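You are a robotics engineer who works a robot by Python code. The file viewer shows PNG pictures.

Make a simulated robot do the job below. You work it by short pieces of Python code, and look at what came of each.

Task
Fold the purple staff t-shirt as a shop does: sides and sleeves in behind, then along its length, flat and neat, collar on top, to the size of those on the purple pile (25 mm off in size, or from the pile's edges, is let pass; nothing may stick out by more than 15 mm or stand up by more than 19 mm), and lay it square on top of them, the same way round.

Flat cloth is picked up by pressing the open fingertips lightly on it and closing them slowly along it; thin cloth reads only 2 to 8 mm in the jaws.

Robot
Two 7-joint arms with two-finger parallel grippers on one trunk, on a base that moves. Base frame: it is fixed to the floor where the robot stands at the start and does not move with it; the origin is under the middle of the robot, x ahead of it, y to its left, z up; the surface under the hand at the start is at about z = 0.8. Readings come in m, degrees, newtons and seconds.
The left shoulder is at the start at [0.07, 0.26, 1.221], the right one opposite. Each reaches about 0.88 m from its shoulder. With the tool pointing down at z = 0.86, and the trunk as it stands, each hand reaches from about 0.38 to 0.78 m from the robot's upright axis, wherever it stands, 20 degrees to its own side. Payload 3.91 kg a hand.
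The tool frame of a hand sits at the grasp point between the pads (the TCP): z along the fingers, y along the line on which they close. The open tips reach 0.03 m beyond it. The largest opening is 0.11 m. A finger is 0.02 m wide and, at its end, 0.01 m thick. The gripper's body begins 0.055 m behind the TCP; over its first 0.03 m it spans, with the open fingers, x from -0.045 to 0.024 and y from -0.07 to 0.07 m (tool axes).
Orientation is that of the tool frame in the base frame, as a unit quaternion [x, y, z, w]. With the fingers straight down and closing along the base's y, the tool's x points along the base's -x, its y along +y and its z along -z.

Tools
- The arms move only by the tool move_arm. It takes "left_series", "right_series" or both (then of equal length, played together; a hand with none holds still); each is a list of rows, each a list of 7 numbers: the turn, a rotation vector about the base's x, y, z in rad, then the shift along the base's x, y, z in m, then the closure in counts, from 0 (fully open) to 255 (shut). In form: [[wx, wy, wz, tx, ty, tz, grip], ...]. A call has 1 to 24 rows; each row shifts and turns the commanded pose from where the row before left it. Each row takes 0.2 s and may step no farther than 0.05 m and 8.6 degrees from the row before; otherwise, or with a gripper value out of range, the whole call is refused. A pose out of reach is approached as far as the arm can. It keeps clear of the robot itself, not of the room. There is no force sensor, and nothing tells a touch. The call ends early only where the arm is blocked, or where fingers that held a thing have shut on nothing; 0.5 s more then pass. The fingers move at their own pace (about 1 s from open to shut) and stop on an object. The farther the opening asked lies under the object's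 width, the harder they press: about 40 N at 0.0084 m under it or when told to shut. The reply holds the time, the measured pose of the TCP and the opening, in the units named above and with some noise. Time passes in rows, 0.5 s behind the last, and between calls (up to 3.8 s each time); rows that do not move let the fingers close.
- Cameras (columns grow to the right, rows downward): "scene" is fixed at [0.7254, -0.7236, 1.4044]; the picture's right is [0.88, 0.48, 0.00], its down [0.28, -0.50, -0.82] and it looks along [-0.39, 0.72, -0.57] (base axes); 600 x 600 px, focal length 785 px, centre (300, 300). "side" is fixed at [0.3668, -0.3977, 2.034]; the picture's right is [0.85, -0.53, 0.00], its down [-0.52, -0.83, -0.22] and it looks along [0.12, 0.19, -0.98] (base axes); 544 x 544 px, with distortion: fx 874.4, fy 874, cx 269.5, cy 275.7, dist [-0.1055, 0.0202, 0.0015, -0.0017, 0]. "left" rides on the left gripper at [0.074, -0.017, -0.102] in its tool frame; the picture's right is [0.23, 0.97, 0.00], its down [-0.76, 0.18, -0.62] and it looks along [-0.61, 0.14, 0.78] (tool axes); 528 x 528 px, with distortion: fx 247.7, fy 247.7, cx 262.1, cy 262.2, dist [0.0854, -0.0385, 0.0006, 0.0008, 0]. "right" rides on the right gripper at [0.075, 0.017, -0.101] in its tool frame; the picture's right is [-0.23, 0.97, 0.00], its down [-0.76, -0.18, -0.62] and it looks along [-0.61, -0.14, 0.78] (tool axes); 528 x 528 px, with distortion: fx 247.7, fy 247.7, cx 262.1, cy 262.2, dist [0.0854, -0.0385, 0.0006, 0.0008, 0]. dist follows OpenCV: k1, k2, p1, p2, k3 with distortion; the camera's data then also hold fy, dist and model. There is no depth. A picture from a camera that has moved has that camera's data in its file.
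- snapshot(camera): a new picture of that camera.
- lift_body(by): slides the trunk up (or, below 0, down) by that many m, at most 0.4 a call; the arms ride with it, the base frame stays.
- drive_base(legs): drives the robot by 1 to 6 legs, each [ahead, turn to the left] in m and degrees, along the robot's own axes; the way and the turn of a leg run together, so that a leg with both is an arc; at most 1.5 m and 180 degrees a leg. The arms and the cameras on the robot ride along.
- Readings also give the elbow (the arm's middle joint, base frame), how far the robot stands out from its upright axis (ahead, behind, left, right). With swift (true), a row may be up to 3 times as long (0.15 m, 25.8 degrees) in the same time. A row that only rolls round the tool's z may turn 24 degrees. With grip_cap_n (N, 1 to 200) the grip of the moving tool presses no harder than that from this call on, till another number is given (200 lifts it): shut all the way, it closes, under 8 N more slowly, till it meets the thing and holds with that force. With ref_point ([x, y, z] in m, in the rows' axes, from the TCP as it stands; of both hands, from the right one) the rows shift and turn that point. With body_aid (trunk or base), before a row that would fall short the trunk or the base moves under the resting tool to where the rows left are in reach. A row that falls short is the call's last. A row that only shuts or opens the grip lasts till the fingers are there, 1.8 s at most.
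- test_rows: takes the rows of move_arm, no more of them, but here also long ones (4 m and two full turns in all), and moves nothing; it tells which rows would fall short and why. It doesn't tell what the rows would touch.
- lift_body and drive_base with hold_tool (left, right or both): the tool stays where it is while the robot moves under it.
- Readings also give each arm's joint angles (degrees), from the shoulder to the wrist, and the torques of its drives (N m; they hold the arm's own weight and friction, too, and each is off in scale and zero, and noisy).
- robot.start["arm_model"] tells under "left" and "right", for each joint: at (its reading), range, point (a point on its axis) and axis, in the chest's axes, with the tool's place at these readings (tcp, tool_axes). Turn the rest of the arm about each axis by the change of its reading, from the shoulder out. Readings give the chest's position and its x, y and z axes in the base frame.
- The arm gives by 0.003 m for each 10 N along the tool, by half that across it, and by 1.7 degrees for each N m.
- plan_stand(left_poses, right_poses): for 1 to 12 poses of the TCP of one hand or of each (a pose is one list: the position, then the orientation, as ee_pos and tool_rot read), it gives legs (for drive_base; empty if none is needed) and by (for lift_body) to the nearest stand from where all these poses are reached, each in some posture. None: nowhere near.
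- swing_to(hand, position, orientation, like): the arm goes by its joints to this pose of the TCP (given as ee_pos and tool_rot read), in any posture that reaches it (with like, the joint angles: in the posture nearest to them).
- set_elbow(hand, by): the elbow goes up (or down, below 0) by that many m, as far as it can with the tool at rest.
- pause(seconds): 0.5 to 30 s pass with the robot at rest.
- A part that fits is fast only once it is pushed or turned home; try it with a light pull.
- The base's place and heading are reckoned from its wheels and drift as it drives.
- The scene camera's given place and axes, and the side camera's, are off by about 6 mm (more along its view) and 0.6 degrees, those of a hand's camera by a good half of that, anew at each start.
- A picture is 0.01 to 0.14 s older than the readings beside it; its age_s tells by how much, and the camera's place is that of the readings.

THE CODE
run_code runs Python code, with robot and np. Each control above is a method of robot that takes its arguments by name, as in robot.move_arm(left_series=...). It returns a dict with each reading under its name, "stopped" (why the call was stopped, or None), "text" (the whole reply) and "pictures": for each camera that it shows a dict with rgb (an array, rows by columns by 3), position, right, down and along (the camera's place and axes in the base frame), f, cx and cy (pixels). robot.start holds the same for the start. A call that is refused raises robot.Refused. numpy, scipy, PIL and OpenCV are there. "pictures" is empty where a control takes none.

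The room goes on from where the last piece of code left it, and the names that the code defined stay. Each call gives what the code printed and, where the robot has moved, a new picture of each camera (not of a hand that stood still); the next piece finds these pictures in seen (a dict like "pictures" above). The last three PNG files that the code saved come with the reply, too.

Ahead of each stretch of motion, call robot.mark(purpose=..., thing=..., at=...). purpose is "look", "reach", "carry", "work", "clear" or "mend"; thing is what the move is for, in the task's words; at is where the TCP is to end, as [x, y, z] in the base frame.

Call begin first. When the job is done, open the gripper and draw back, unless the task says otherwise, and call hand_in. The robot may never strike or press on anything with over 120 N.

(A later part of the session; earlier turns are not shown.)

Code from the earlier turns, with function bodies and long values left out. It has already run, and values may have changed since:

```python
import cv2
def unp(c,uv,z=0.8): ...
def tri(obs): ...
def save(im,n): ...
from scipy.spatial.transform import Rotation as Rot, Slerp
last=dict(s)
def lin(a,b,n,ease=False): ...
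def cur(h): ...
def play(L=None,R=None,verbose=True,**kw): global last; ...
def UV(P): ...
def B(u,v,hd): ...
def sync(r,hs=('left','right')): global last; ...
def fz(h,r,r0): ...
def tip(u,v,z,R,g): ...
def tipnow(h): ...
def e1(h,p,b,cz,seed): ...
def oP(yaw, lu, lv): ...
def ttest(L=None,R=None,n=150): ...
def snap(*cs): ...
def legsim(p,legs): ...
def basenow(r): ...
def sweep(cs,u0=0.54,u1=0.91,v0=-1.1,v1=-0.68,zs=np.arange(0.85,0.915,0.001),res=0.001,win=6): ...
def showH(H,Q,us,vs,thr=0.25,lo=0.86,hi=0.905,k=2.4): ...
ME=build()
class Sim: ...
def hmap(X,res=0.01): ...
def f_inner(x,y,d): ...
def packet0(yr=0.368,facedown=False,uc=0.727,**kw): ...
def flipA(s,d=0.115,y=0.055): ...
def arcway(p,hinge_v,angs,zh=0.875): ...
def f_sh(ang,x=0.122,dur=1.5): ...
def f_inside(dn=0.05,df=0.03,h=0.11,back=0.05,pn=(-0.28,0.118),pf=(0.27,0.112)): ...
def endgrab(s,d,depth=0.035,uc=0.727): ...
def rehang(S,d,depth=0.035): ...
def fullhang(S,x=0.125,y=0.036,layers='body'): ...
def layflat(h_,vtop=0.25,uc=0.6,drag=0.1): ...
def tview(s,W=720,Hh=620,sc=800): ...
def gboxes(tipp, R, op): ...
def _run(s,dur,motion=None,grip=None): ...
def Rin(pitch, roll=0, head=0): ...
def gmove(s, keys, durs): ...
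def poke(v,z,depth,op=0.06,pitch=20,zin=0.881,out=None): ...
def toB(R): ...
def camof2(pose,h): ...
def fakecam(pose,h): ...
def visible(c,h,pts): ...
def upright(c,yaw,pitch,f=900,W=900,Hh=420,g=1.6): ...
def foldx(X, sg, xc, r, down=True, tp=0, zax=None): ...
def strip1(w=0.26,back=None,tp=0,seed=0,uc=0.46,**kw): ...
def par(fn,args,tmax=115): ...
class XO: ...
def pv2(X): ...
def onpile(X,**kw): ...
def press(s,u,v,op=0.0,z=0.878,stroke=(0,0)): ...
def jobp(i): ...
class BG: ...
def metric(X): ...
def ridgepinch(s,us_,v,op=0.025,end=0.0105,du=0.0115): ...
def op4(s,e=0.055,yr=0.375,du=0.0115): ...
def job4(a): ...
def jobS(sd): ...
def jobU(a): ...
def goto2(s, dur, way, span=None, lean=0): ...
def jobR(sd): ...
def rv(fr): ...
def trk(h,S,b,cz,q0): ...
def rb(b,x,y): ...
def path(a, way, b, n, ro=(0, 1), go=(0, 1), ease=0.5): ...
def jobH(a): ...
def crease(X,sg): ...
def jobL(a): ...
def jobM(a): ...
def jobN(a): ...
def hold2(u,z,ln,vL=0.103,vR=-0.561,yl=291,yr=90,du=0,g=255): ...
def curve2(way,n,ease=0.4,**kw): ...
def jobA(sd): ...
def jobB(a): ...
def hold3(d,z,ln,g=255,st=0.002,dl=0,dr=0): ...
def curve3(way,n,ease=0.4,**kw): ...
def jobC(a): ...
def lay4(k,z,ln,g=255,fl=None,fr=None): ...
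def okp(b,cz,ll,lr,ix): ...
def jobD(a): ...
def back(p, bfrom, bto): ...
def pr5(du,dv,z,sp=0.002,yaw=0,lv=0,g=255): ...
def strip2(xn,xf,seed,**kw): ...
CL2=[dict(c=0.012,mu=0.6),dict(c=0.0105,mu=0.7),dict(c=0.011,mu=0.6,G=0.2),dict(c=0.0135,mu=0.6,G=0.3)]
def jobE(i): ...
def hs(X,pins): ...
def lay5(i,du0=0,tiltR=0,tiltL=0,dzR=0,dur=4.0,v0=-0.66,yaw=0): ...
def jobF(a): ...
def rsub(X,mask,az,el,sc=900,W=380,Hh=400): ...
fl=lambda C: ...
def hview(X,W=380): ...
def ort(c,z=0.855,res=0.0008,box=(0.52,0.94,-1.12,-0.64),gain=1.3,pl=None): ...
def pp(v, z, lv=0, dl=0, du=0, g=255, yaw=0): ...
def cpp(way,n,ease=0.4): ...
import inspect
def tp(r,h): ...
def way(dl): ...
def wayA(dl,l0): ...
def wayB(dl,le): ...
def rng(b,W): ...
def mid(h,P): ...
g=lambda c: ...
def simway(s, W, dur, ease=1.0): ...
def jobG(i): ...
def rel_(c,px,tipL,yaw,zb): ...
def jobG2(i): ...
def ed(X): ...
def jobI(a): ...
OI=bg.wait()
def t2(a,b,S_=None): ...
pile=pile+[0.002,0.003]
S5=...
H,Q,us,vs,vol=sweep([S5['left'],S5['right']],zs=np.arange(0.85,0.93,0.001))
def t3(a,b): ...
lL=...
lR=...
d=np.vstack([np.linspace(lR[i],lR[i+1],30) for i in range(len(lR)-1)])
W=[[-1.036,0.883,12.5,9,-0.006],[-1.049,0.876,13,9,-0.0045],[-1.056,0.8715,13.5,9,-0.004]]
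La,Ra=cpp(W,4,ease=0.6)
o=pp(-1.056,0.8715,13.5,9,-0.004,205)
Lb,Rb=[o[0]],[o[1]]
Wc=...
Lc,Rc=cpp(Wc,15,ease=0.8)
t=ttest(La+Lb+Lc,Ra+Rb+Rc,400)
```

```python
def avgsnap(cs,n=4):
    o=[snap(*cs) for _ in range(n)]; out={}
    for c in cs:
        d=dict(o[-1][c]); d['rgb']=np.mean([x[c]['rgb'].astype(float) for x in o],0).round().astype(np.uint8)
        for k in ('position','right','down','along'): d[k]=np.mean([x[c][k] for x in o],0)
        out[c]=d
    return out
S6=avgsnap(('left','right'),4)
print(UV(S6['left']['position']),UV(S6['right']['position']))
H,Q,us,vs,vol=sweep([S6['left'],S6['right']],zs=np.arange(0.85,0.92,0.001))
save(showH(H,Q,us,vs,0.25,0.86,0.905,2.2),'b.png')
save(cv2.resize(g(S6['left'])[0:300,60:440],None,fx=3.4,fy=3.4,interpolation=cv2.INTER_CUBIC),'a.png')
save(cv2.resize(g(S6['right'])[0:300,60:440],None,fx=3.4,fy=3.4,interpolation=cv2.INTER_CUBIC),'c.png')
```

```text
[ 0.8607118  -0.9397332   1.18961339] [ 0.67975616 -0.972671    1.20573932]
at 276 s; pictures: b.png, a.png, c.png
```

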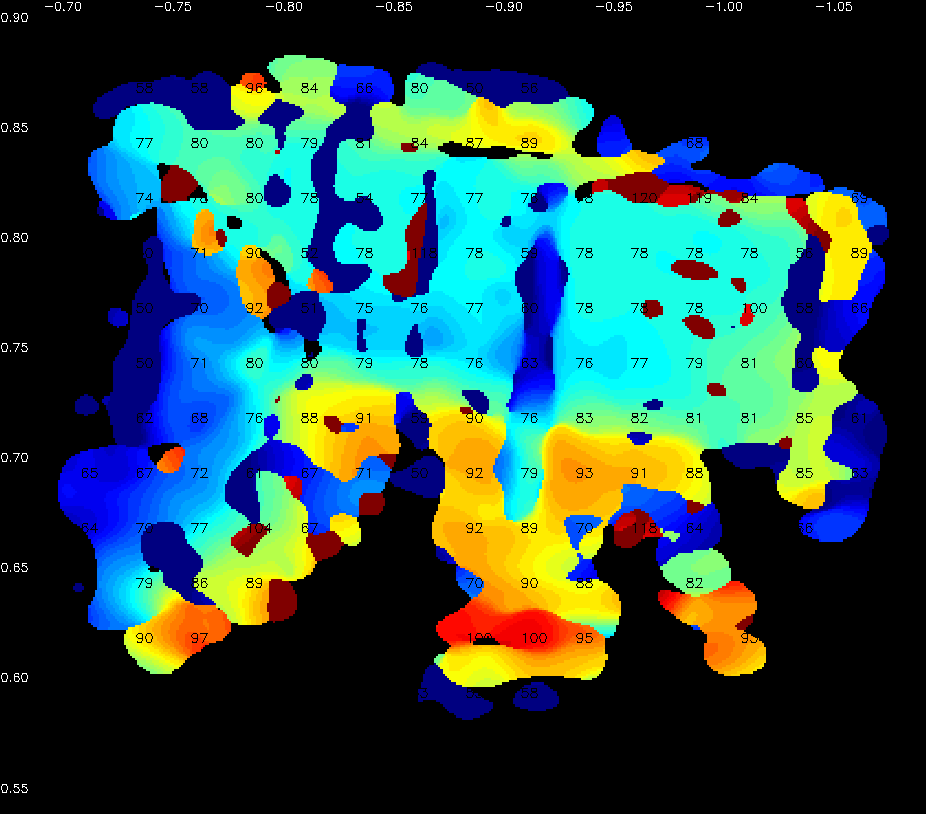

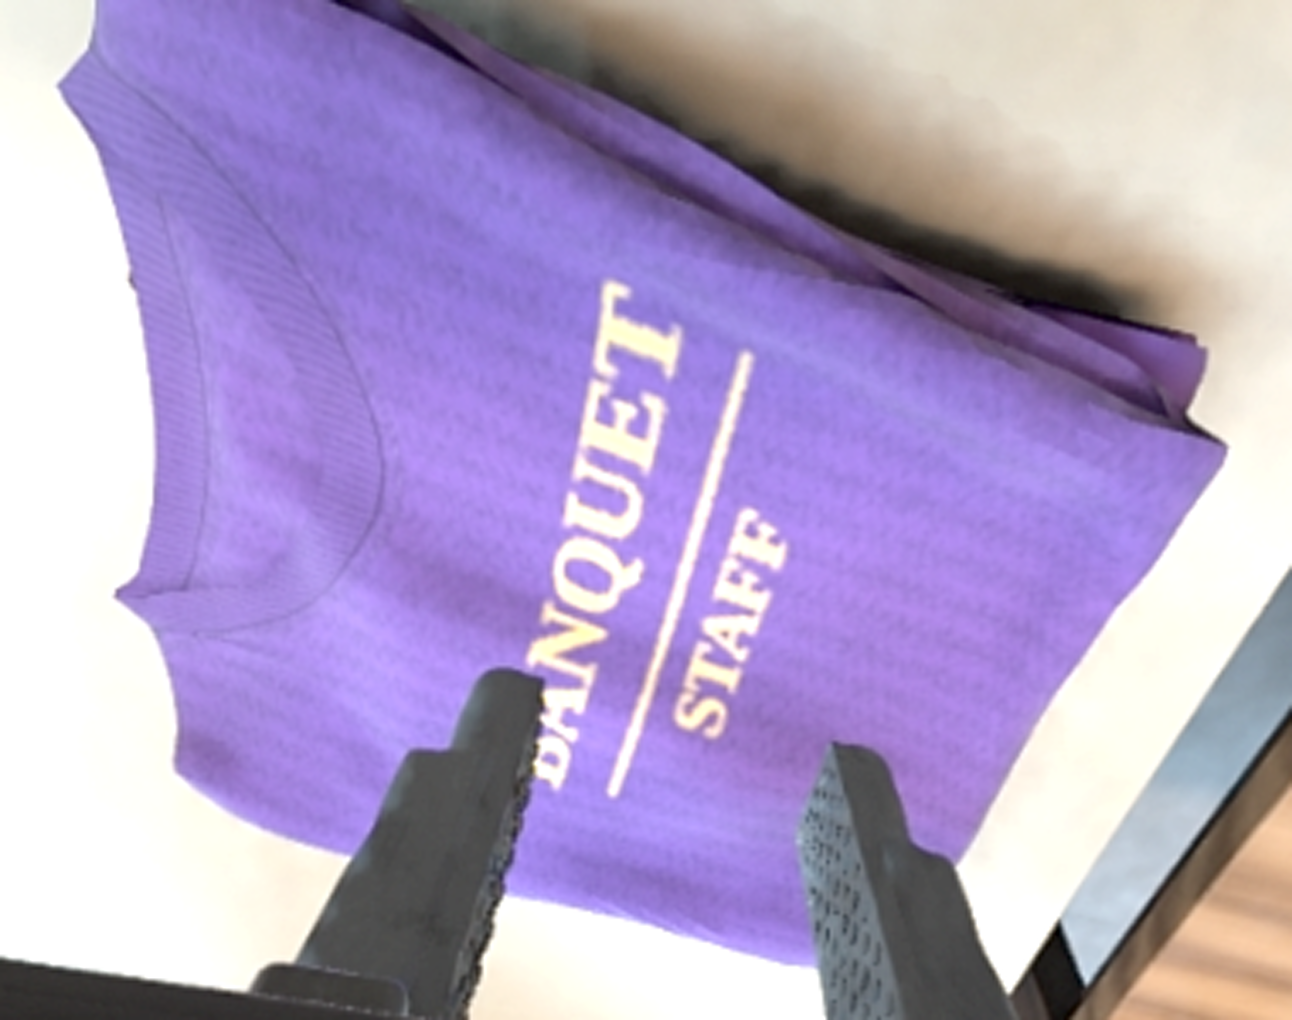

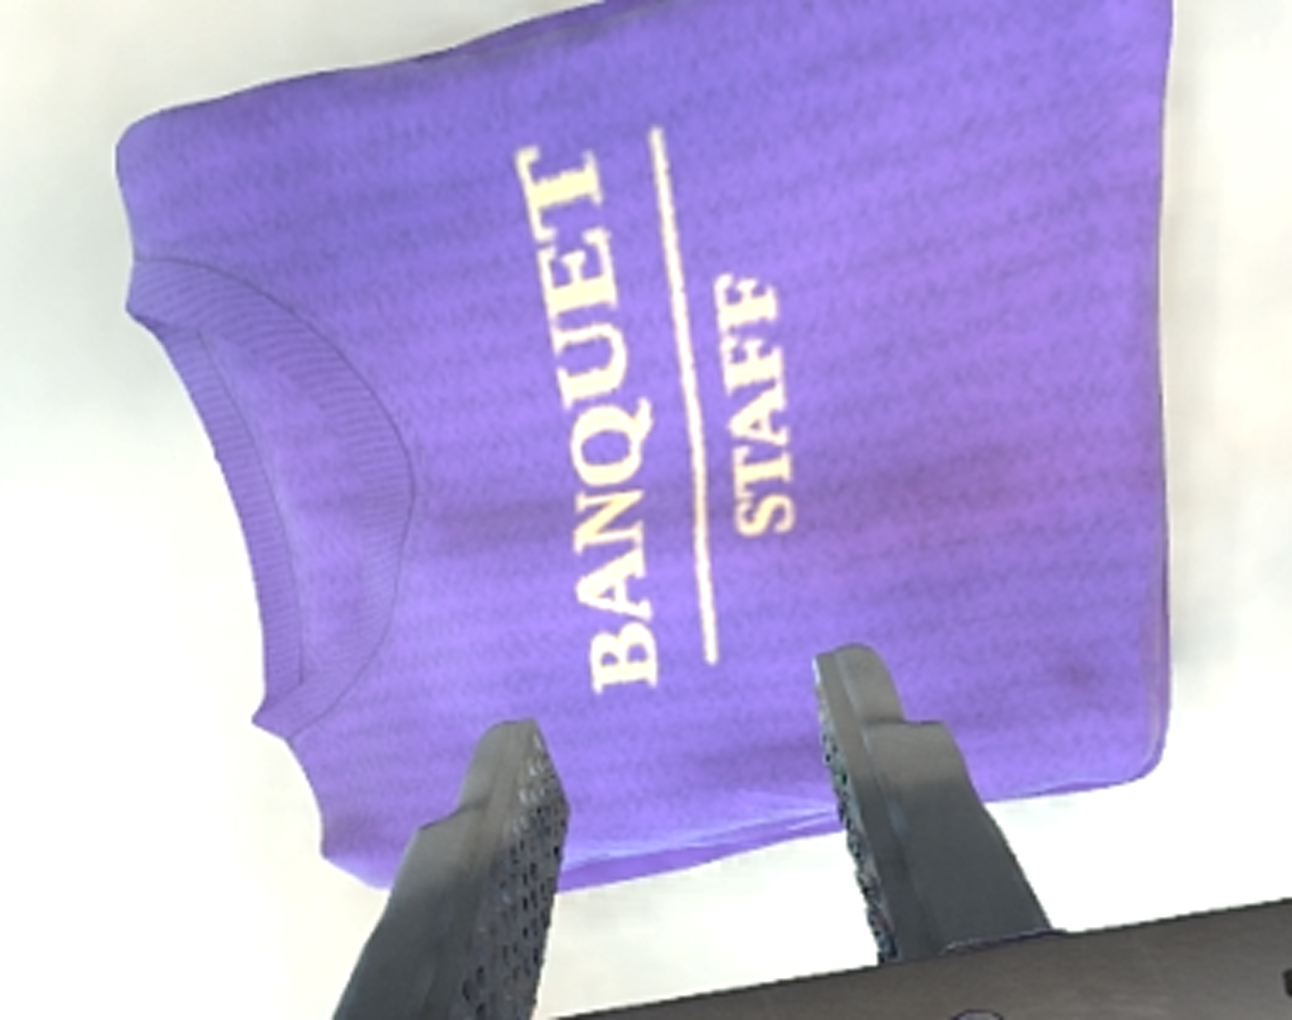

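```python
def t4(a,b):
    f=lambda p:np.array([60+p[0]/3.4-0.35,p[1]/3.4-0.35])
    P_,e=tri([(S6['left'],f(a)),(S6['right'],f(b))]); return UV(P_).round(3).tolist(),np.abs(e).max()
print('far tip',t4((58,86),(126,310)))
print('near tip',t4((114,594),(252,718)))
print('near shoulder',t4((176,768),(323,853)))
print('near neck',t4((160,630),(287,740)))
print('far neck',t4((95,50),(134,262)))
print('line near',t4((612,795),(711,662)))
print('line far',t4((748,353),(657,128)))
def u4(c,p,zs): return [UV(unp(S6[c],np.array([[60+p[0]/3.4-0.35,p[1]/3.4-0.35]]),z))[0][:2].round(3).tolist() for z in zs]
zs=(0.86,0.87,0.88,0.89)
for nm,c,p in (('far sh','right',(125,130)),('far e','right',(200,100)),('far e2','right',(430,58)),('far e3','right',(600,2)),('hem far','left',(410,2)),('top far','left',(335,2)),('hem far2','left',(640,120)),('top far2','left',(640,175)),('hem far3','left',(880,262)),('foldcorner','left',(1226,447)),('fold low','left',(1160,375)),('pile corner','left',(1207,350)),('near top','right',(570,868)),('near band','right',(570,890)),('near top2','right',(830,812)),('near band2','right',(835,830)),('near fold','right',(1150,775)),('near fold2','right',(1000,800)),('foldmid','right',(1162,400)),('nearL','left',(345,856)),('nearL2','left',(510,895)),('nearL3','left',(810,965))):
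    print(nm,u4(c,p,zs))
print(ME.M.min(0),ME.M.max(0))
import matplotlib
```

```text
far tip ([0.844, -0.715, 0.863], np.float64(1.3))
near tip ([0.69, -0.707, 0.866], np.float64(1.4))
near shoulder ([0.629, -0.734, 0.889], np.float64(1.0))
near neck ([0.678, -0.72, 0.865], np.float64(0.1))
far neck ([0.855, -0.73, 0.867], np.float64(0.3))
line near ([0.673, -0.917, 0.89], np.float64(0.5))
line far ([0.831, -0.931, 0.879], np.float64(1.0))
far sh [[0.896, -0.739], [0.89, -0.746], [0.884, -0.752], [0.878, -0.759]]
far e [[0.896, -0.772], [0.889, -0.777], [0.883, -0.783], [0.877, -0.789]]
far e2 [[0.881, -0.859], [0.875, -0.862], [0.869, -0.865], [0.863, -0.868]]
far e3 [[0.877, -0.919], [0.871, -0.92], [0.866, -0.922], [0.86, -0.923]]
hem far [[0.884, -0.817], [0.883, -0.821], [0.883, -0.824], [0.882, -0.828]]
top far [[0.88, -0.796], [0.879, -0.8], [0.878, -0.805], [0.878, -0.809]]
hem far2 [[0.875, -0.884], [0.874, -0.886], [0.874, -0.887], [0.873, -0.889]]
top far2 [[0.863, -0.886], [0.863, -0.888], [0.863, -0.889], [0.863, -0.891]]
hem far3 [[0.86, -0.961], [0.86, -0.961], [0.86, -0.96], [0.86, -0.96]]
foldcorner [[0.84, -1.086], [0.84, -1.081], [0.841, -1.077], [0.842, -1.073]]
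fold low [[0.853, -1.055], [0.853, -1.052], [0.853, -1.048], [0.853, -1.045]]
pile corner [[0.862, -1.065], [0.862, -1.061], [0.862, -1.057], [0.861, -1.054]]
near top [[0.599, -0.832], [0.601, -0.836], [0.603, -0.84], [0.606, -0.844]]
near band [[0.589, -0.829], [0.591, -0.833], [0.594, -0.837], [0.596, -0.842]]
near top2 [[0.604, -0.949], [0.606, -0.95], [0.609, -0.951], [0.611, -0.951]]
near band2 [[0.596, -0.95], [0.599, -0.951], [0.601, -0.951], [0.604, -0.952]]
near fold [[0.597, -1.066], [0.6, -1.064], [0.602, -1.061], [0.605, -1.058]]
near fold2 [[0.597, -1.014], [0.6, -1.013], [0.602, -1.012], [0.605, -1.011]]
foldmid [[0.721, -1.075], [0.72, -1.072], [0.719, -1.069], [0.717, -1.066]]
nearL [[0.579, -0.791], [0.588, -0.796], [0.596, -0.8], [0.605, -0.805]]
nearL2 [[0.581, -0.874], [0.589, -0.876], [0.598, -0.878], [0.606, -0.88]]
nearL3 [[0.585, -1.031], [0.593, -1.028], [0.602, -1.026], [0.61, -1.023]]
[-0.385  0.   ] [0.385 0.706]
Traceback (most recent call last):
  File "code206", line 16, in <module>
    import matplotlib
ModuleNotFoundError: No module named 'matplotlib'
at 276 s; pictures: none, as the robot has not moved
```

```python
import textwrap
src=textwrap.dedent(inspect.getsource(Sim.contacts)).replace('gm[k]=0.6','gm[k]=getattr(s,"mup",0.6)')
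exec(src); Sim.contacts=contacts
PILE2=(np.array([0.726,-0.892,0.8]),np.array([0.138,0.176,0.06]),0.008)
def rotz(X,a,p=(0.727,-1.06)):
    a=np.radians(a); X=X.copy(); d=X[:,:2]-p; X[:,0]=p[0]+d[:,0]*np.cos(a)-d[:,1]*np.sin(a); X[:,1]=p[1]+d[:,0]*np.sin(a)+d[:,1]*np.cos(a); return X
def jobJ0(i):
    X=rotz(OI[i][1],-4.0); X[:,0]+=0.002; X[:,2]+=0.004
    s=Sim(X,Ls=22.,**CL2[i]); s.pile=PILE2; s.drag=8; s.run(0.5); return ed(s.X),s.X
OJ0=par(jobJ0,[0,3])
for o in OJ0: print(o[0])
def hst(X):
    Hm=hmap(X); c=Hm[np.isfinite(Hm)]; return 'med %d max %d'%(round(1000*np.median(c)+2),round(1000*c.max()+2))
def RV(yaw=0,lu=0): # table-frame tool axes for the model: closing along v at yaw 0
    return Rot.from_euler('z',yaw,degrees=True)*Rot.from_euler('y',-lu,degrees=True)*Rin(90)
def jobJ(a):
    k,mup,mode=a; i=(0,3)[k]; s=Sim(OJ0[k][1],Ls=22.,**CL2[i]); s.pile=PILE2; s.mup=mup; s.drag=8; s.run(0.15); s.drag=1.5
    def top(u,v): 
        m=(abs(s.X[:,0]-u)<0.014)&(abs(s.X[:,1]-v)<0.012); return m
    def zc(u,v):  # pressed height from the number of layers
        Tr=ME.T; n=(np.hypot(s.X[Tr].mean(1)[:,0]-u,s.X[Tr].mean(1)[:,1]-v)<0.015).sum()*(0.0125**2/2)/(np.pi*0.015**2); return 0.860+0.0042*n-0.003
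    def key(u,v,z,ang,yaw=0,lu=0,op=0.07):
        p=rotz(np.array([[u,v,z]]),ang)[0]; return (p,RV(yaw+ang,lu),op)
    A=3.9; v=-0.80
    zl=min(zc(0.82,v+0.04),zc(0.82,v-0.04)); zr=min(zc(0.65,v+0.04),zc(0.65,v-0.04))
    if mode=='press': hs=[(0.82,v,zl,0,0),(0.65,v,zr,0,0)]
    if mode=='push': hs=[(0.903,v,0.845,-6,0),(0.65,v,zr,0,0)]
    if mode=='pushlean': hs=[(0.899,v,0.848,-6,-15),(0.65,v,zr,0,0)]
    K=[[key(u+(0.012 if z<0.86 else 0),v,0.915,0,yw,lu) for u,v,z,yw,lu in hs],[key(u+(0.012 if z<0.86 else 0),v,z,0,yw,lu) for u,v,z,yw,lu in hs],[key(u,v,z,0,yw,lu) for u,v,z,yw,lu in hs],
       [key(u,v,z,A*(1.3 if z<0.86 else 1),yw,lu) for u,v,z,yw,lu in hs],[key(u+(0.015 if z<0.86 else 0),v,0.87 if z<0.86 else 0.915,A,yw,lu) for u,v,z,yw,lu in hs]]
    gmove(s,K,[0.35,0.15,0.7,0.3]); s.boxes=[]; s.run(0.35)
    return '%s z %.3f %.3f '%(a,zl,zr)+ed(s.X)+' '+hst(s.X),s.X
print([hst(o[1]) for o in OJ0])
bg=BG(jobJ,[(k,m,md) for md in ('press','push','pushlean') for m in (0.45,0.6,1.0) for k in (0,1)])
OJ=bg.wait(95)
for o in OJ: print(o[0])
```

```text
601/887 601/880 605/855 613/879 630/883 tips [[0.833, -0.71], [0.679, -0.705]]
598/885 597/880 600/856 605/877 612/884 tips [[0.83, -0.712], [0.676, -0.705]]
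['med 881 max 899', 'med 880 max 906']
18 of 18
(0, 0.45, 'press') z 0.869 0.872 601/884 601/878 605/855 613/879 630/884 tips [[0.827, -0.71], [0.679, -0.705]] med 881 max 899
(1, 0.45, 'press') z 0.867 0.872 597/882 596/877 600/856 605/878 612/886 tips [[0.824, -0.711], [0.675, -0.706]] med 880 max 905
(0, 0.6, 'press') z 0.869 0.872 601/884 601/878 605/855 613/879 630/884 tips [[0.827, -0.71], [0.679, -0.705]] med 881 max 899
(1, 0.6, 'press') z 0.867 0.872 597/882 596/877 600/856 605/878 612/886 tips [[0.824, -0.711], [0.675, -0.706]] med 880 max 905
(0, 1.0, 'press') z 0.869 0.872 601/884 601/878 605/855 613/880 630/884 tips [[0.826, -0.71], [0.679, -0.705]] med 881 max 899
(1, 1.0, 'press') z 0.867 0.872 597/882 596/877 600/856 605/878 612/886 tips [[0.824, -0.711], [0.675, -0.706]] med 880 max 906
(0, 0.45, 'push') z 0.869 0.872 601/886 601/879 605/855 613/880 630/883 tips [[0.83, -0.71], [0.679, -0.705]] med 881 max 899
(1, 0.45, 'push') z 0.867 0.872 598/886 597/880 600/856 605/877 612/886 tips [[0.83, -0.712], [0.675, -0.705]] med 880 max 905
(0, 0.6, 'push') z 0.869 0.872 601/886 601/879 605/855 613/880 630/883 tips [[0.83, -0.71], [0.679, -0.705]] med 881 max 899
(1, 0.6, 'push') z 0.867 0.872 598/886 597/880 600/856 605/877 612/886 tips [[0.83, -0.712], [0.675, -0.705]] med 880 max 905
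(0, 1.0, 'push') z 0.869 0.872 601/886 601/879 605/855 613/880 630/883 tips [[0.83, -0.71], [0.679, -0.705]] med 881 max 899
(1, 1.0, 'push') z 0.867 0.872 598/885 597/880 600/856 605/877 612/886 tips [[0.83, -0.712], [0.675, -0.705]] med 880 max 905
(0, 0.45, 'pushlean') z 0.869 0.872 601/886 601/880 605/855 613/880 630/884 tips [[0.831, -0.71], [0.679, -0.705]] med 881 max 899
(1, 0.45, 'pushlean') z 0.867 0.872 598/886 597/880 600/856 605/878 612/886 tips [[0.829, -0.712], [0.675, -0.706]] med 880 max 905
(0, 0.6, 'pushlean') z 0.869 0.872 601/886 601/880 605/855 613/880 630/884 tips [[0.832, -0.71], [0.679, -0.705]] med 881 max 899
(1, 0.6, 'pushlean') z 0.867 0.872 598/886 597/880 600/856 605/878 612/886 tips [[0.829, -0.712], [0.675, -0.706]] med 880 max 905
(0, 1.0, 'pushlean') z 0.869 0.872 601/886 601/880 605/855 613/880 630/884 tips [[0.831, -0.71], [0.679, -0.705]] med 881 max 899
(1, 1.0, 'pushlean') z 0.867 0.872 598/886 597/880 600/856 605/878 612/886 tips [[0.83, -0.712], [0.675, -0.705]] med 880 max 905
at 276 s; pictures: none, as the robot has not moved
```

```python
b2=basenow(last); qL=last['left_joint angles']; qR=last['right_joint angles']
PV=np.array([0.727,-1.06])
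def sq(h,z,ang=0,g=70,u=None,v=-0.83,lu=None,lv=0):
    u=dict(left=0.815,right=0.64)[h] if u is None else u; lu=dict(left=2,right=8)[h] if lu is None else lu
    p=rotz(np.array([[u,v,z]]),ang,PV)[0]; return tip(*p,oP(180+ang,lu,lv),g)
for t in (10,14,18,22,26):
    b=legsim(b2,[[0,t]]); o=[]
    for h,q in (('left',qL),('right',qR)):
        qq=np.array(q,float); s=[]
        for P_ in (sq(h,0.98),sq(h,0.92),sq(h,0.872),sq(h,0.872,4),sq(h,1.05,4)):
            e,qq=e1(h,P_,B(*b),1.248,qq); s.append('%d'%qq[1] if e<0.001 else 'X%d'%(e*1000))
        o.append(' '.join(s)+' '+str(qq.astype(int)))
    print(t,b.round(3),o)
```

```text
10 [  0.194  -0.78  -29.146] ['27 27 27 29 29 [ 120   29 -122   99  -70   21   11]', 'X16 X18 X17 X9 X4 [111 -20 -93  89 -78  12 -12]']
14 [  0.194  -0.78  -25.146] ['21 21 21 23 23 [ 118   23 -121   94  -69   22    8]', '-20 -20 -20 -20 -17 [ 116  -17 -100   94  -70   16   -6]']
18 [  0.194  -0.78  -21.146] ['15 15 15 17 17 [ 117   17 -120   89  -69   24    5]', '-17 -18 -18 -16 -13 [ 117  -13 -102   99  -68   16   -1]']
22 [  0.194  -0.78  -17.146] ['9 9 8 10 11 [ 116   11 -120   83  -69   26    2]', '-13 -14 -14 -13 -10 [ 118  -10 -104  103  -67   15    3]']
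26 [  0.194  -0.78  -13.146] ['2 2 2 4 5 [ 115    5 -120   77  -69   28   -1]', '-9 -10 -11 -9 -6 [ 119   -6 -105  108  -66   14    7]']
at 276 s; pictures: none, as the robot has not moved
```

```python
robot.mark(purpose='reach',thing='purple staff t-shirt',at=[float(x) for x in sq('left',0.872)[0]])
r=robot.drive_base(legs=[[0,22]],hold_tool='both'); sync(r); print(r['stopped'],basenow(r),tipnow('left'),tipnow('right'))
S7=avgsnap(('left','right'),3)
PL,PR=sq('left',0.985),sq('right',0.985)
L=path(cur('left'),[tipnow('left')+[0.018,0.07,-0.025]],PL,9); R=path(cur('right'),[tipnow('right')+[-0.018,0.07,-0.025]],PR,9)
t=ttest(L+lin(PL,sq('left',0.87),4)+[sq('left',0.87,4)],R+lin(PR,sq('right',0.875),4)+[sq('right',0.875,4)],400); print(t)
if t=='ok':
    r=play(L,R); S8=avgsnap(('left','right'),3)
    box=(0.50,0.96,-1.12,-0.6)
    save(np.vstack([np.hstack([ort(S_['left'],z=0.87,box=box),ort(S_['right'],z=0.87,box=box)]) for S_ in (S7,S8)]),'a.png')
```

```text
None [  0.19371971  -0.78003085 -16.86991133] [ 0.79186515 -0.93796739  1.060061  ] [ 0.66618003 -0.93846047  1.06058268]
ok
t 281.8
left [0.5106, -1.044, 1.0145] err [ 0.0002  0.0005 -0.0005] ang 0.3 w 0.0794 q [109.3, 8.3, -123.8, 78.0, -63.3, 23.0, -3.5] tq [24.27, 1.52, 5.6, -5.12, -0.12, 0.04, -0.01]
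right [0.3415, -0.9881, 1.0149] err [0.0002 0.0002 0.0002] ang 0.2 w 0.0798 q [114.1, -13.7, -113.2, 99.4, -58.8, 10.6, 6.5] tq [13.33, 5.61, 5.04, -3.47, -0.02, -0.3, 0.16]
at 282 s; pictures: scene, right, left, side, a.png
```

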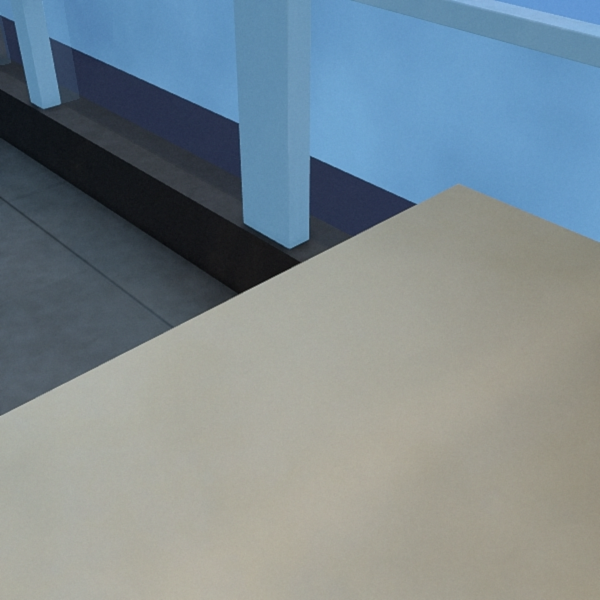

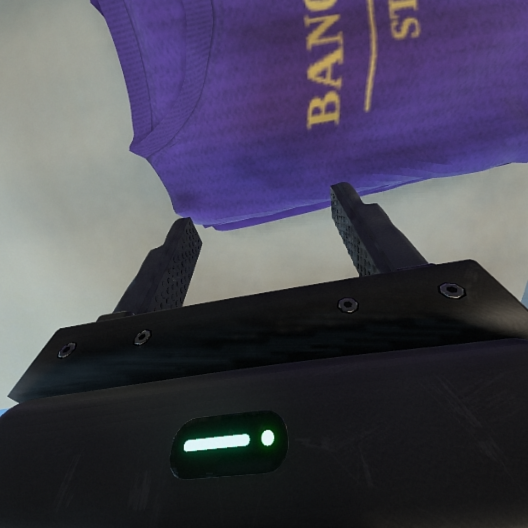

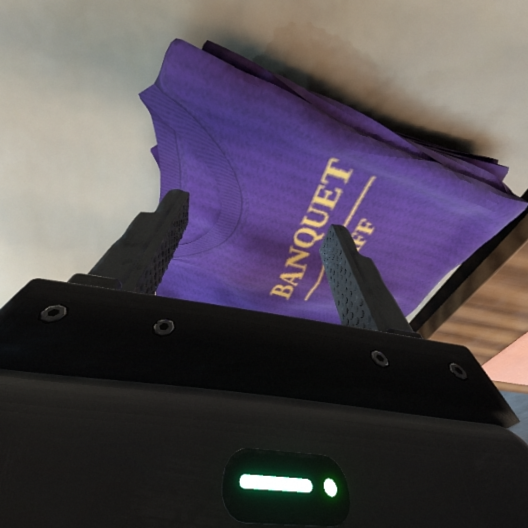

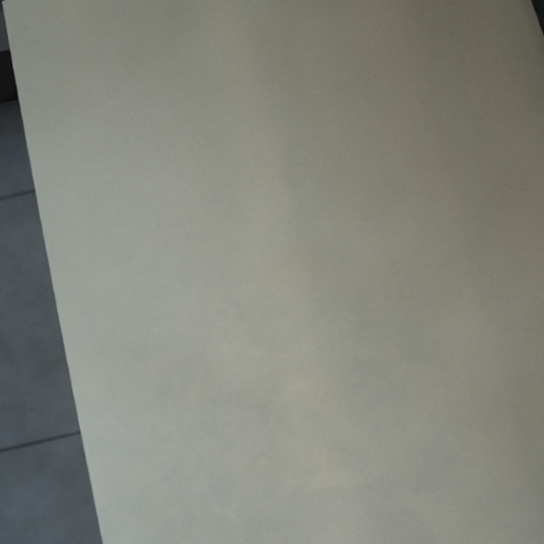

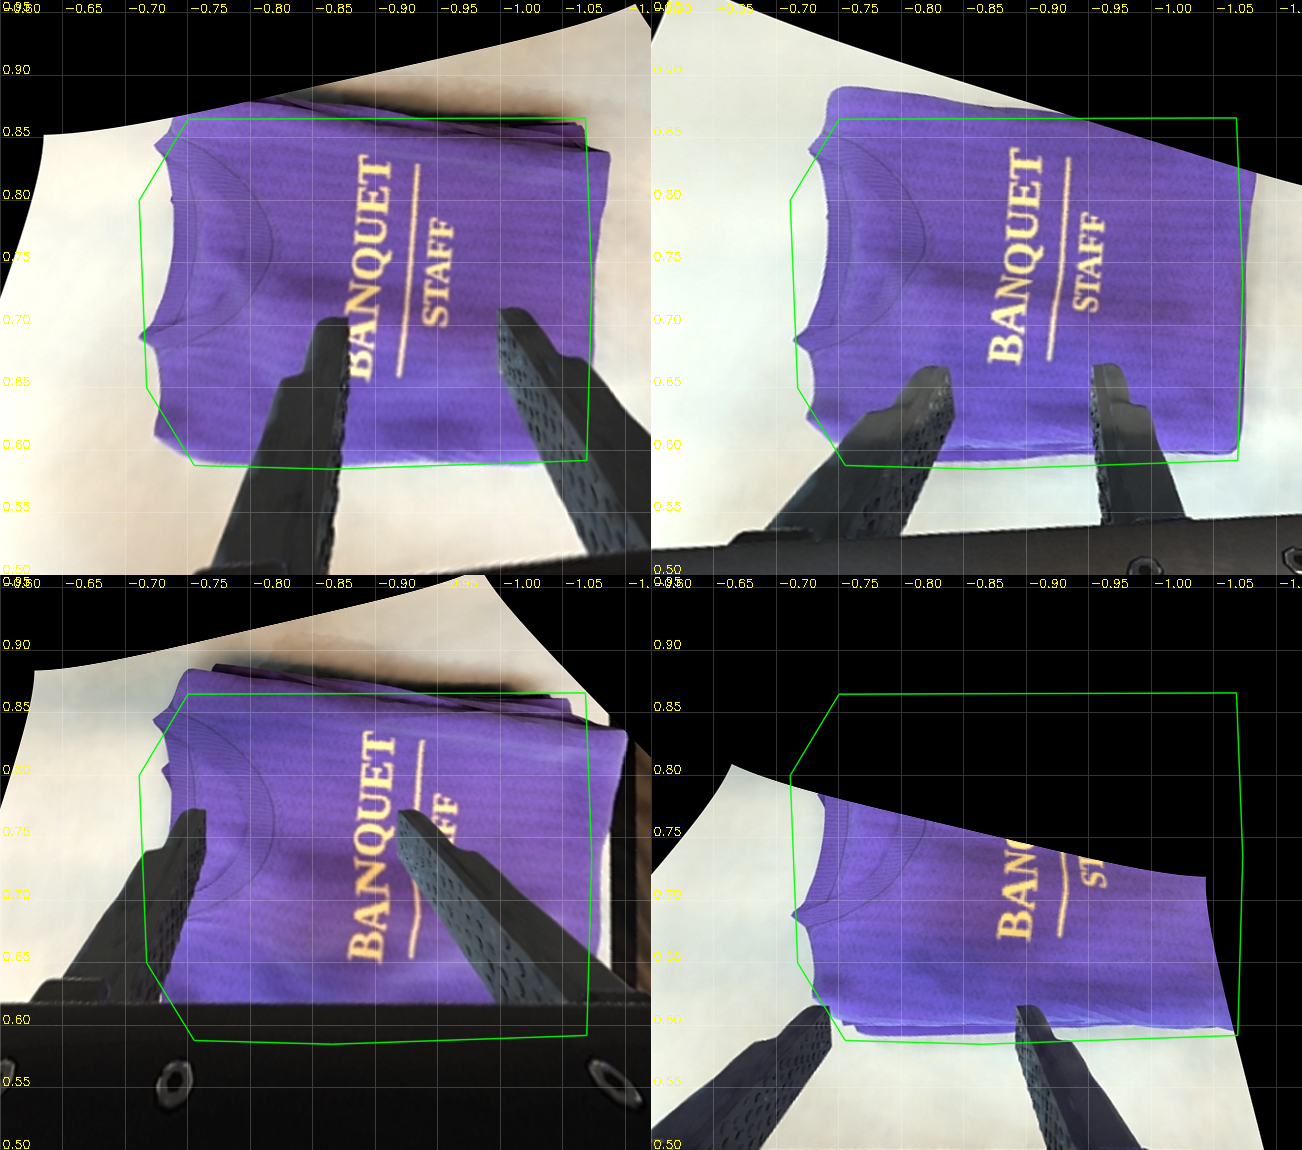

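```python
pile=pile+[-0.001,-0.004]
print(UV(S8['left']['position']),UV(S8['right']['position']))
g2=lambda c,k=1.5,gm=0.6:(255*np.clip(c['rgb']/255.*k,0,1)**gm).astype(np.uint8)
save(cv2.resize(g2(S8['left'])[20:260,120:528],None,fx=3.6,fy=3.6,interpolation=cv2.INTER_CUBIC),'a.png')
save(cv2.resize(g2(S8['right'],1.8)[100:260,120:528],None,fx=3.6,fy=3.6,interpolation=cv2.INTER_CUBIC),'c.png')
H,Q,us,vs,vol=sweep([S7['left'],S7['right'],S8['left'],S8['right']],zs=np.arange(0.85,0.92,0.001),win=5)
save(showH(H,Q,us,vs,0.2,0.86,0.905,2.4),'b.png')
```

```text
[ 0.88062972 -0.8153065   1.11546281] [ 0.69033749 -0.84582026  1.12515927]
at 282 s; pictures: a.png, c.png, b.png
```

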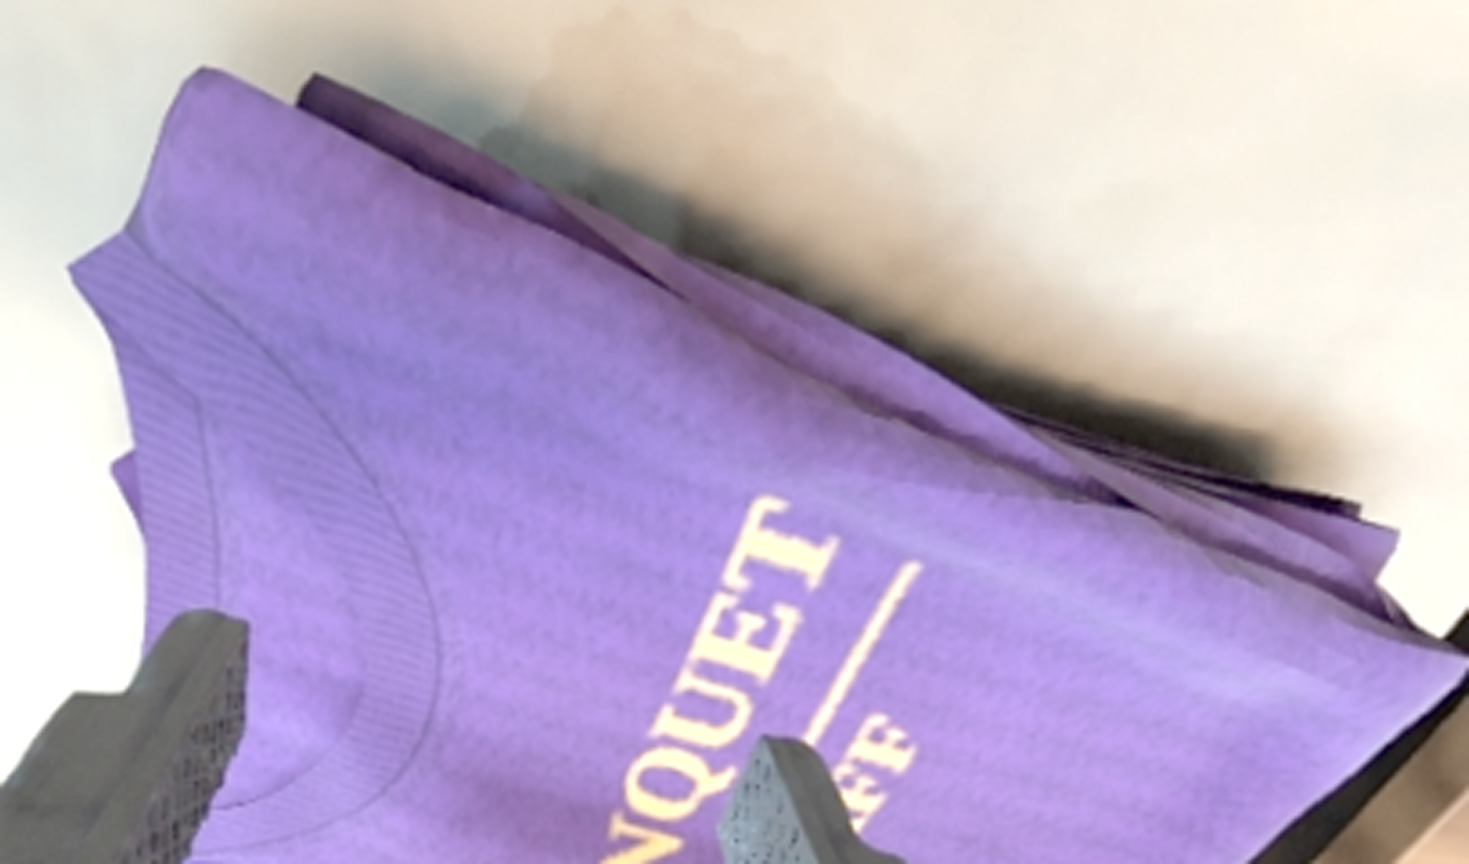

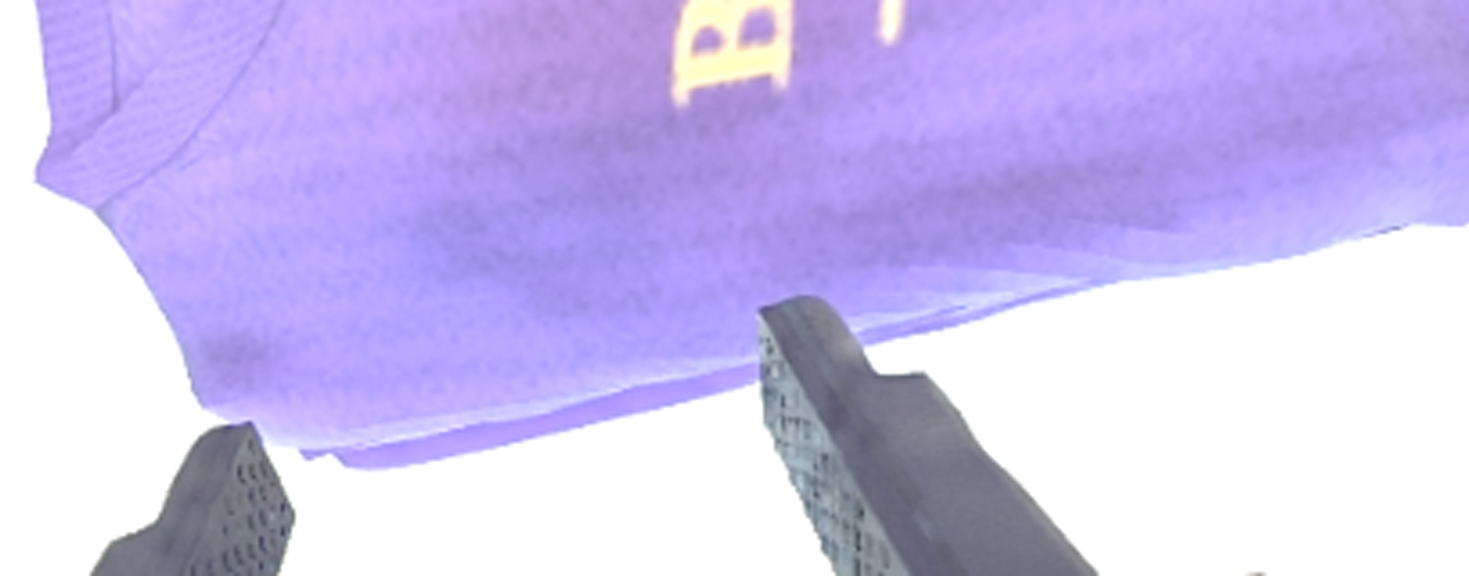

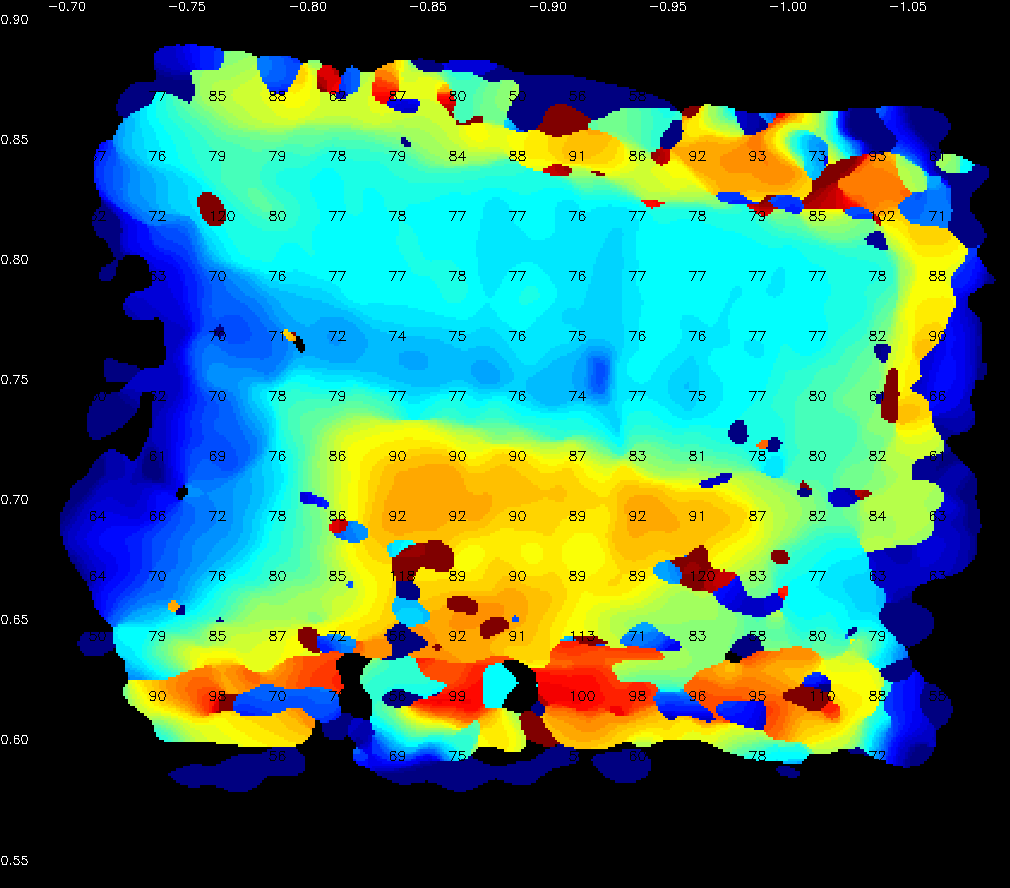

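```python
VS=-0.835
A_L=lambda z,a=0: sq('left',z,a,v=VS,lu=1)
A_R=lambda z,a=0: sq('right',z,a,u=0.647,v=VS,lu=5,lv=-4)
L=path(cur('left'),[],A_L(0.90),5,ease=0.2)+lin(A_L(0.90),A_L(0.872),4,True); R=path(cur('right'),[],A_R(0.905),5,ease=0.2)+lin(A_R(0.905),A_R(0.877),4,True)
t=ttest(L+[A_L(0.869,4)],R+[A_R(0.873,4)],400); print(t)
if t=='ok':
    robot.mark(purpose='reach',thing='purple staff t-shirt',at=[float(x) for x in L[-1][0]])
    r0=last; r=play(L,R); rA=r; print(fz('left',r,r0),fz('right',r,r0)); print(tp(r,'left'),tp(r,'right'))
    S9=avgsnap(('left','right'),2)
```

```text
ok
t 284.2
left [0.5095, -1.049, 0.9022] err [0.0002 0.0004 0.0002] ang 0.2 w 0.0794 q [96.6, 5.8, -127.0, 70.7, -57.0, 16.4, -5.1] tq [24.26, -0.04, 4.88, -3.63, 0.03, -0.15, 0.07]
right [0.3488, -0.994, 0.9071] err [ 0.0003 -0.0003  0.0003] ang 0.1 w 0.0798 q [97.3, -18.0, -118.0, 86.4, -64.0, 3.5, -2.6] tq [13.11, 1.86, 4.57, -0.99, 0.03, -0.23, 0.06]
(array([0.5, 0.6, 1.5]), 1.7) (array([3.1, 0.2, 0.9]), 3.3)
[ 0.815 -0.835  0.872] [ 0.647 -0.835  0.877]
at 284 s; pictures: scene, right, left, side
```

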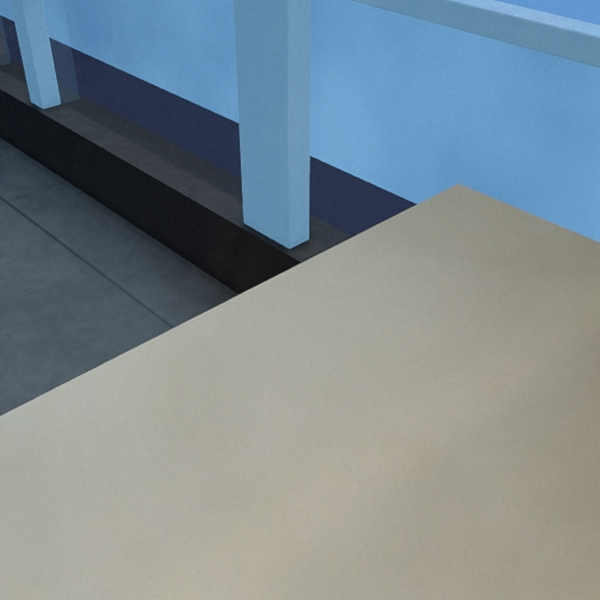

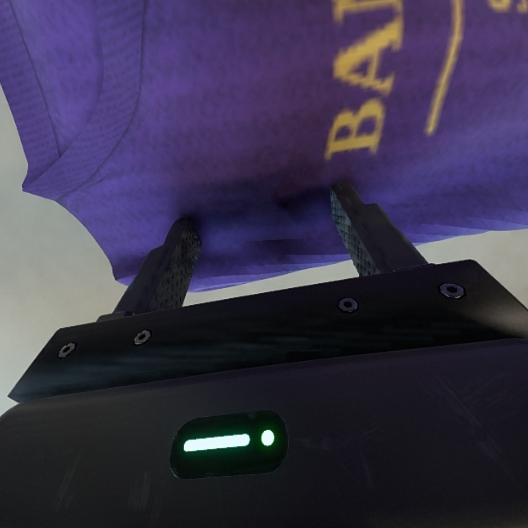

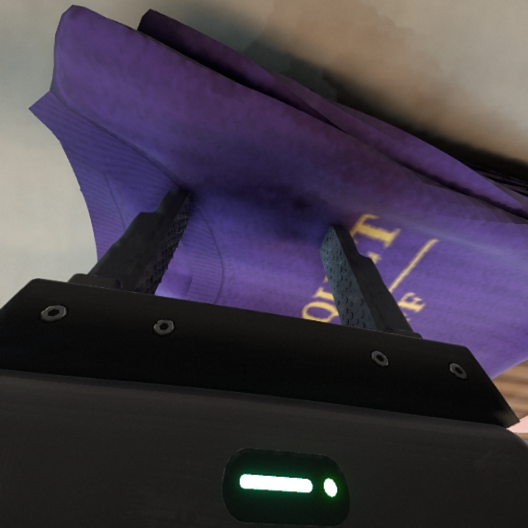

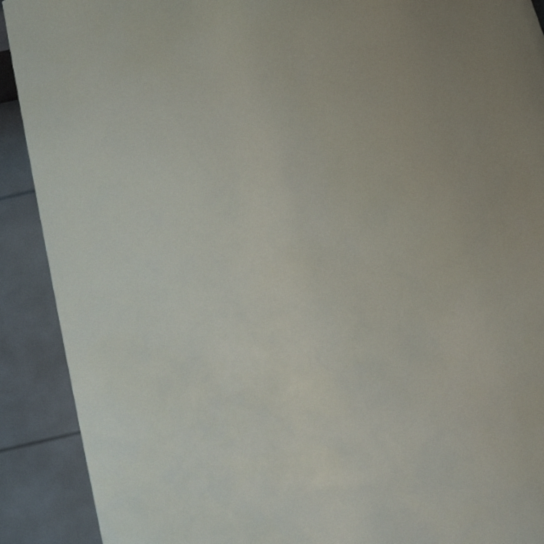

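```python
robot.mark(purpose='work',thing='purple staff t-shirt',at=[float(x) for x in A_L(0.869,4)[0]])
r=play(lin(cur('left'),A_L(0.869),2),lin(cur('right'),A_R(0.873),2)); rB=r; print(fz('left',r,rA),fz('right',r,rA)); print(tp(r,'left'),tp(r,'right'))
S10=avgsnap(('left','right'),2)
```

```text
t 285.0
left [0.5092, -1.0491, 0.9] err [-0.0001  0.0003  0.001 ] ang 0.2 w 0.0794 q [96.4, 5.7, -127.0, 70.5, -56.9, 16.3, -5.1] tq [23.02, 0.0, 4.73, -3.66, 0.24, 0.3, -0.03]
right [0.3485, -0.9938, 0.9034] err [-0.     -0.0001  0.0006] ang 0.2 w 0.0798 q [96.8, -18.0, -118.3, 86.2, -63.7, 3.3, -2.7] tq [12.9, 1.76, 5.15, -1.46, 0.03, -0.24, 0.09]
(array([0.6, 0.6, 1.7]), 1.9) (array([-0.1, -0.5, -0.7]), -1.0)
[ 0.815 -0.835  0.87 ] [ 0.647 -0.835  0.874]
at 285 s; pictures: scene, right, side
```

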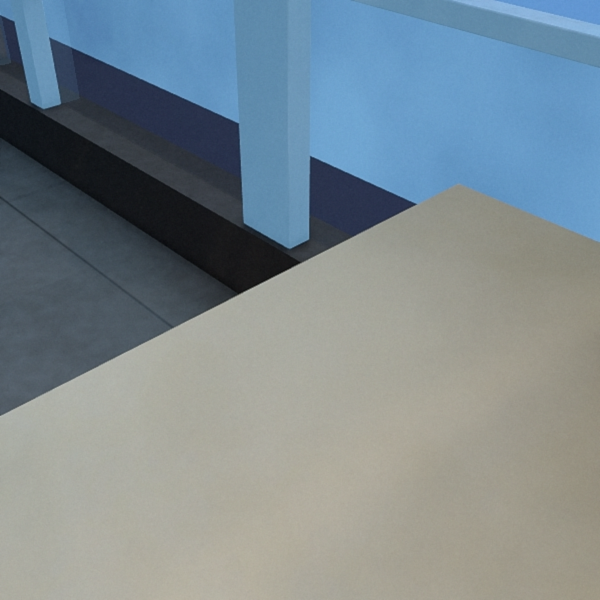

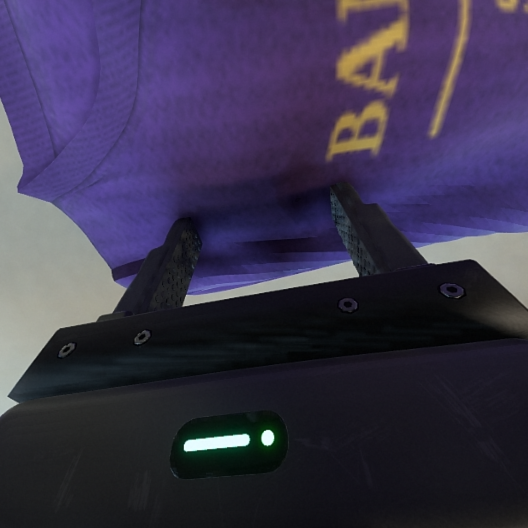

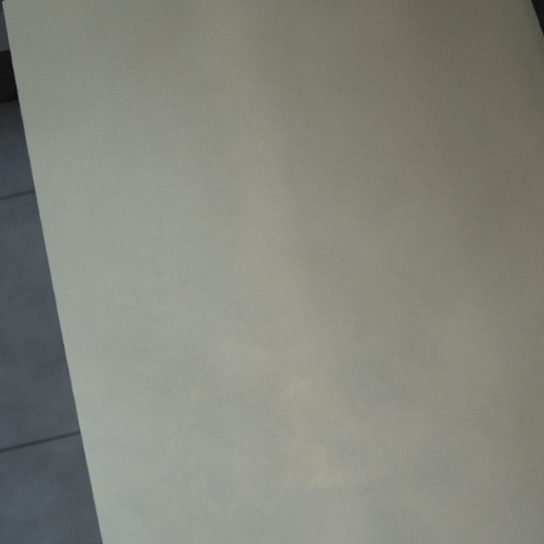

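```python
ZL,ZR=0.8675,0.870
L=[A_L(ZL),A_L(ZL)]+[A_L(ZL,a) for a in (0.4,0.9,1.45,1.9)]; R=[A_R(0.871),A_R(ZR)]+[A_R(ZR,a) for a in (0.4,0.9,1.45,1.9)]
r=play(L,R); rC=r; print(fz('left',r,rA),fz('right',r,rA)); print(tp(r,'left'),tp(r,'right'))
S11=avgsnap(('left','right'),2)
bx=(0.78,0.92,-1.0,-0.68); bn=(0.56,0.72,-1.0,-0.68)
def og(c,z,box,res=0.0005,gain=1.6):
    im=ort(c,z=z,res=res,box=box,gain=gain); return im
save(np.vstack([np.hstack([og(S_['left'],0.872,bx) for S_ in (S10,S11)]),np.hstack([og(S_['right'],0.872,bn) for S_ in (S10,S11)])]),'a.png')
```

```text
t 286.7
left [0.5028, -1.0449, 0.8991] err [-0.0002 -0.0005  0.0016] ang 0.6 w 0.0794 q [96.4, 6.7, -125.9, 73.2, -57.3, 14.2, -2.2] tq [21.79, 0.71, 5.0, -1.8, -0.38, 0.69, 0.01]
right [0.3421, -0.9936, 0.9018] err [0.0015 0.0004 0.002 ] ang 0.5 w 0.0798 q [96.8, -17.4, -118.2, 88.3, -63.4, 2.2, -2.9] tq [11.82, 0.7, 4.38, 0.85, -0.24, 0.48, -0.15]
(array([ 4.2, -0.1,  1. ]), 4.3) (array([ 3.8,  1.8, -0. ]), 3.7)
[ 0.808 -0.833  0.869] [ 0.641 -0.837  0.872]
at 287 s; pictures: scene, right, left, side, a.png
```

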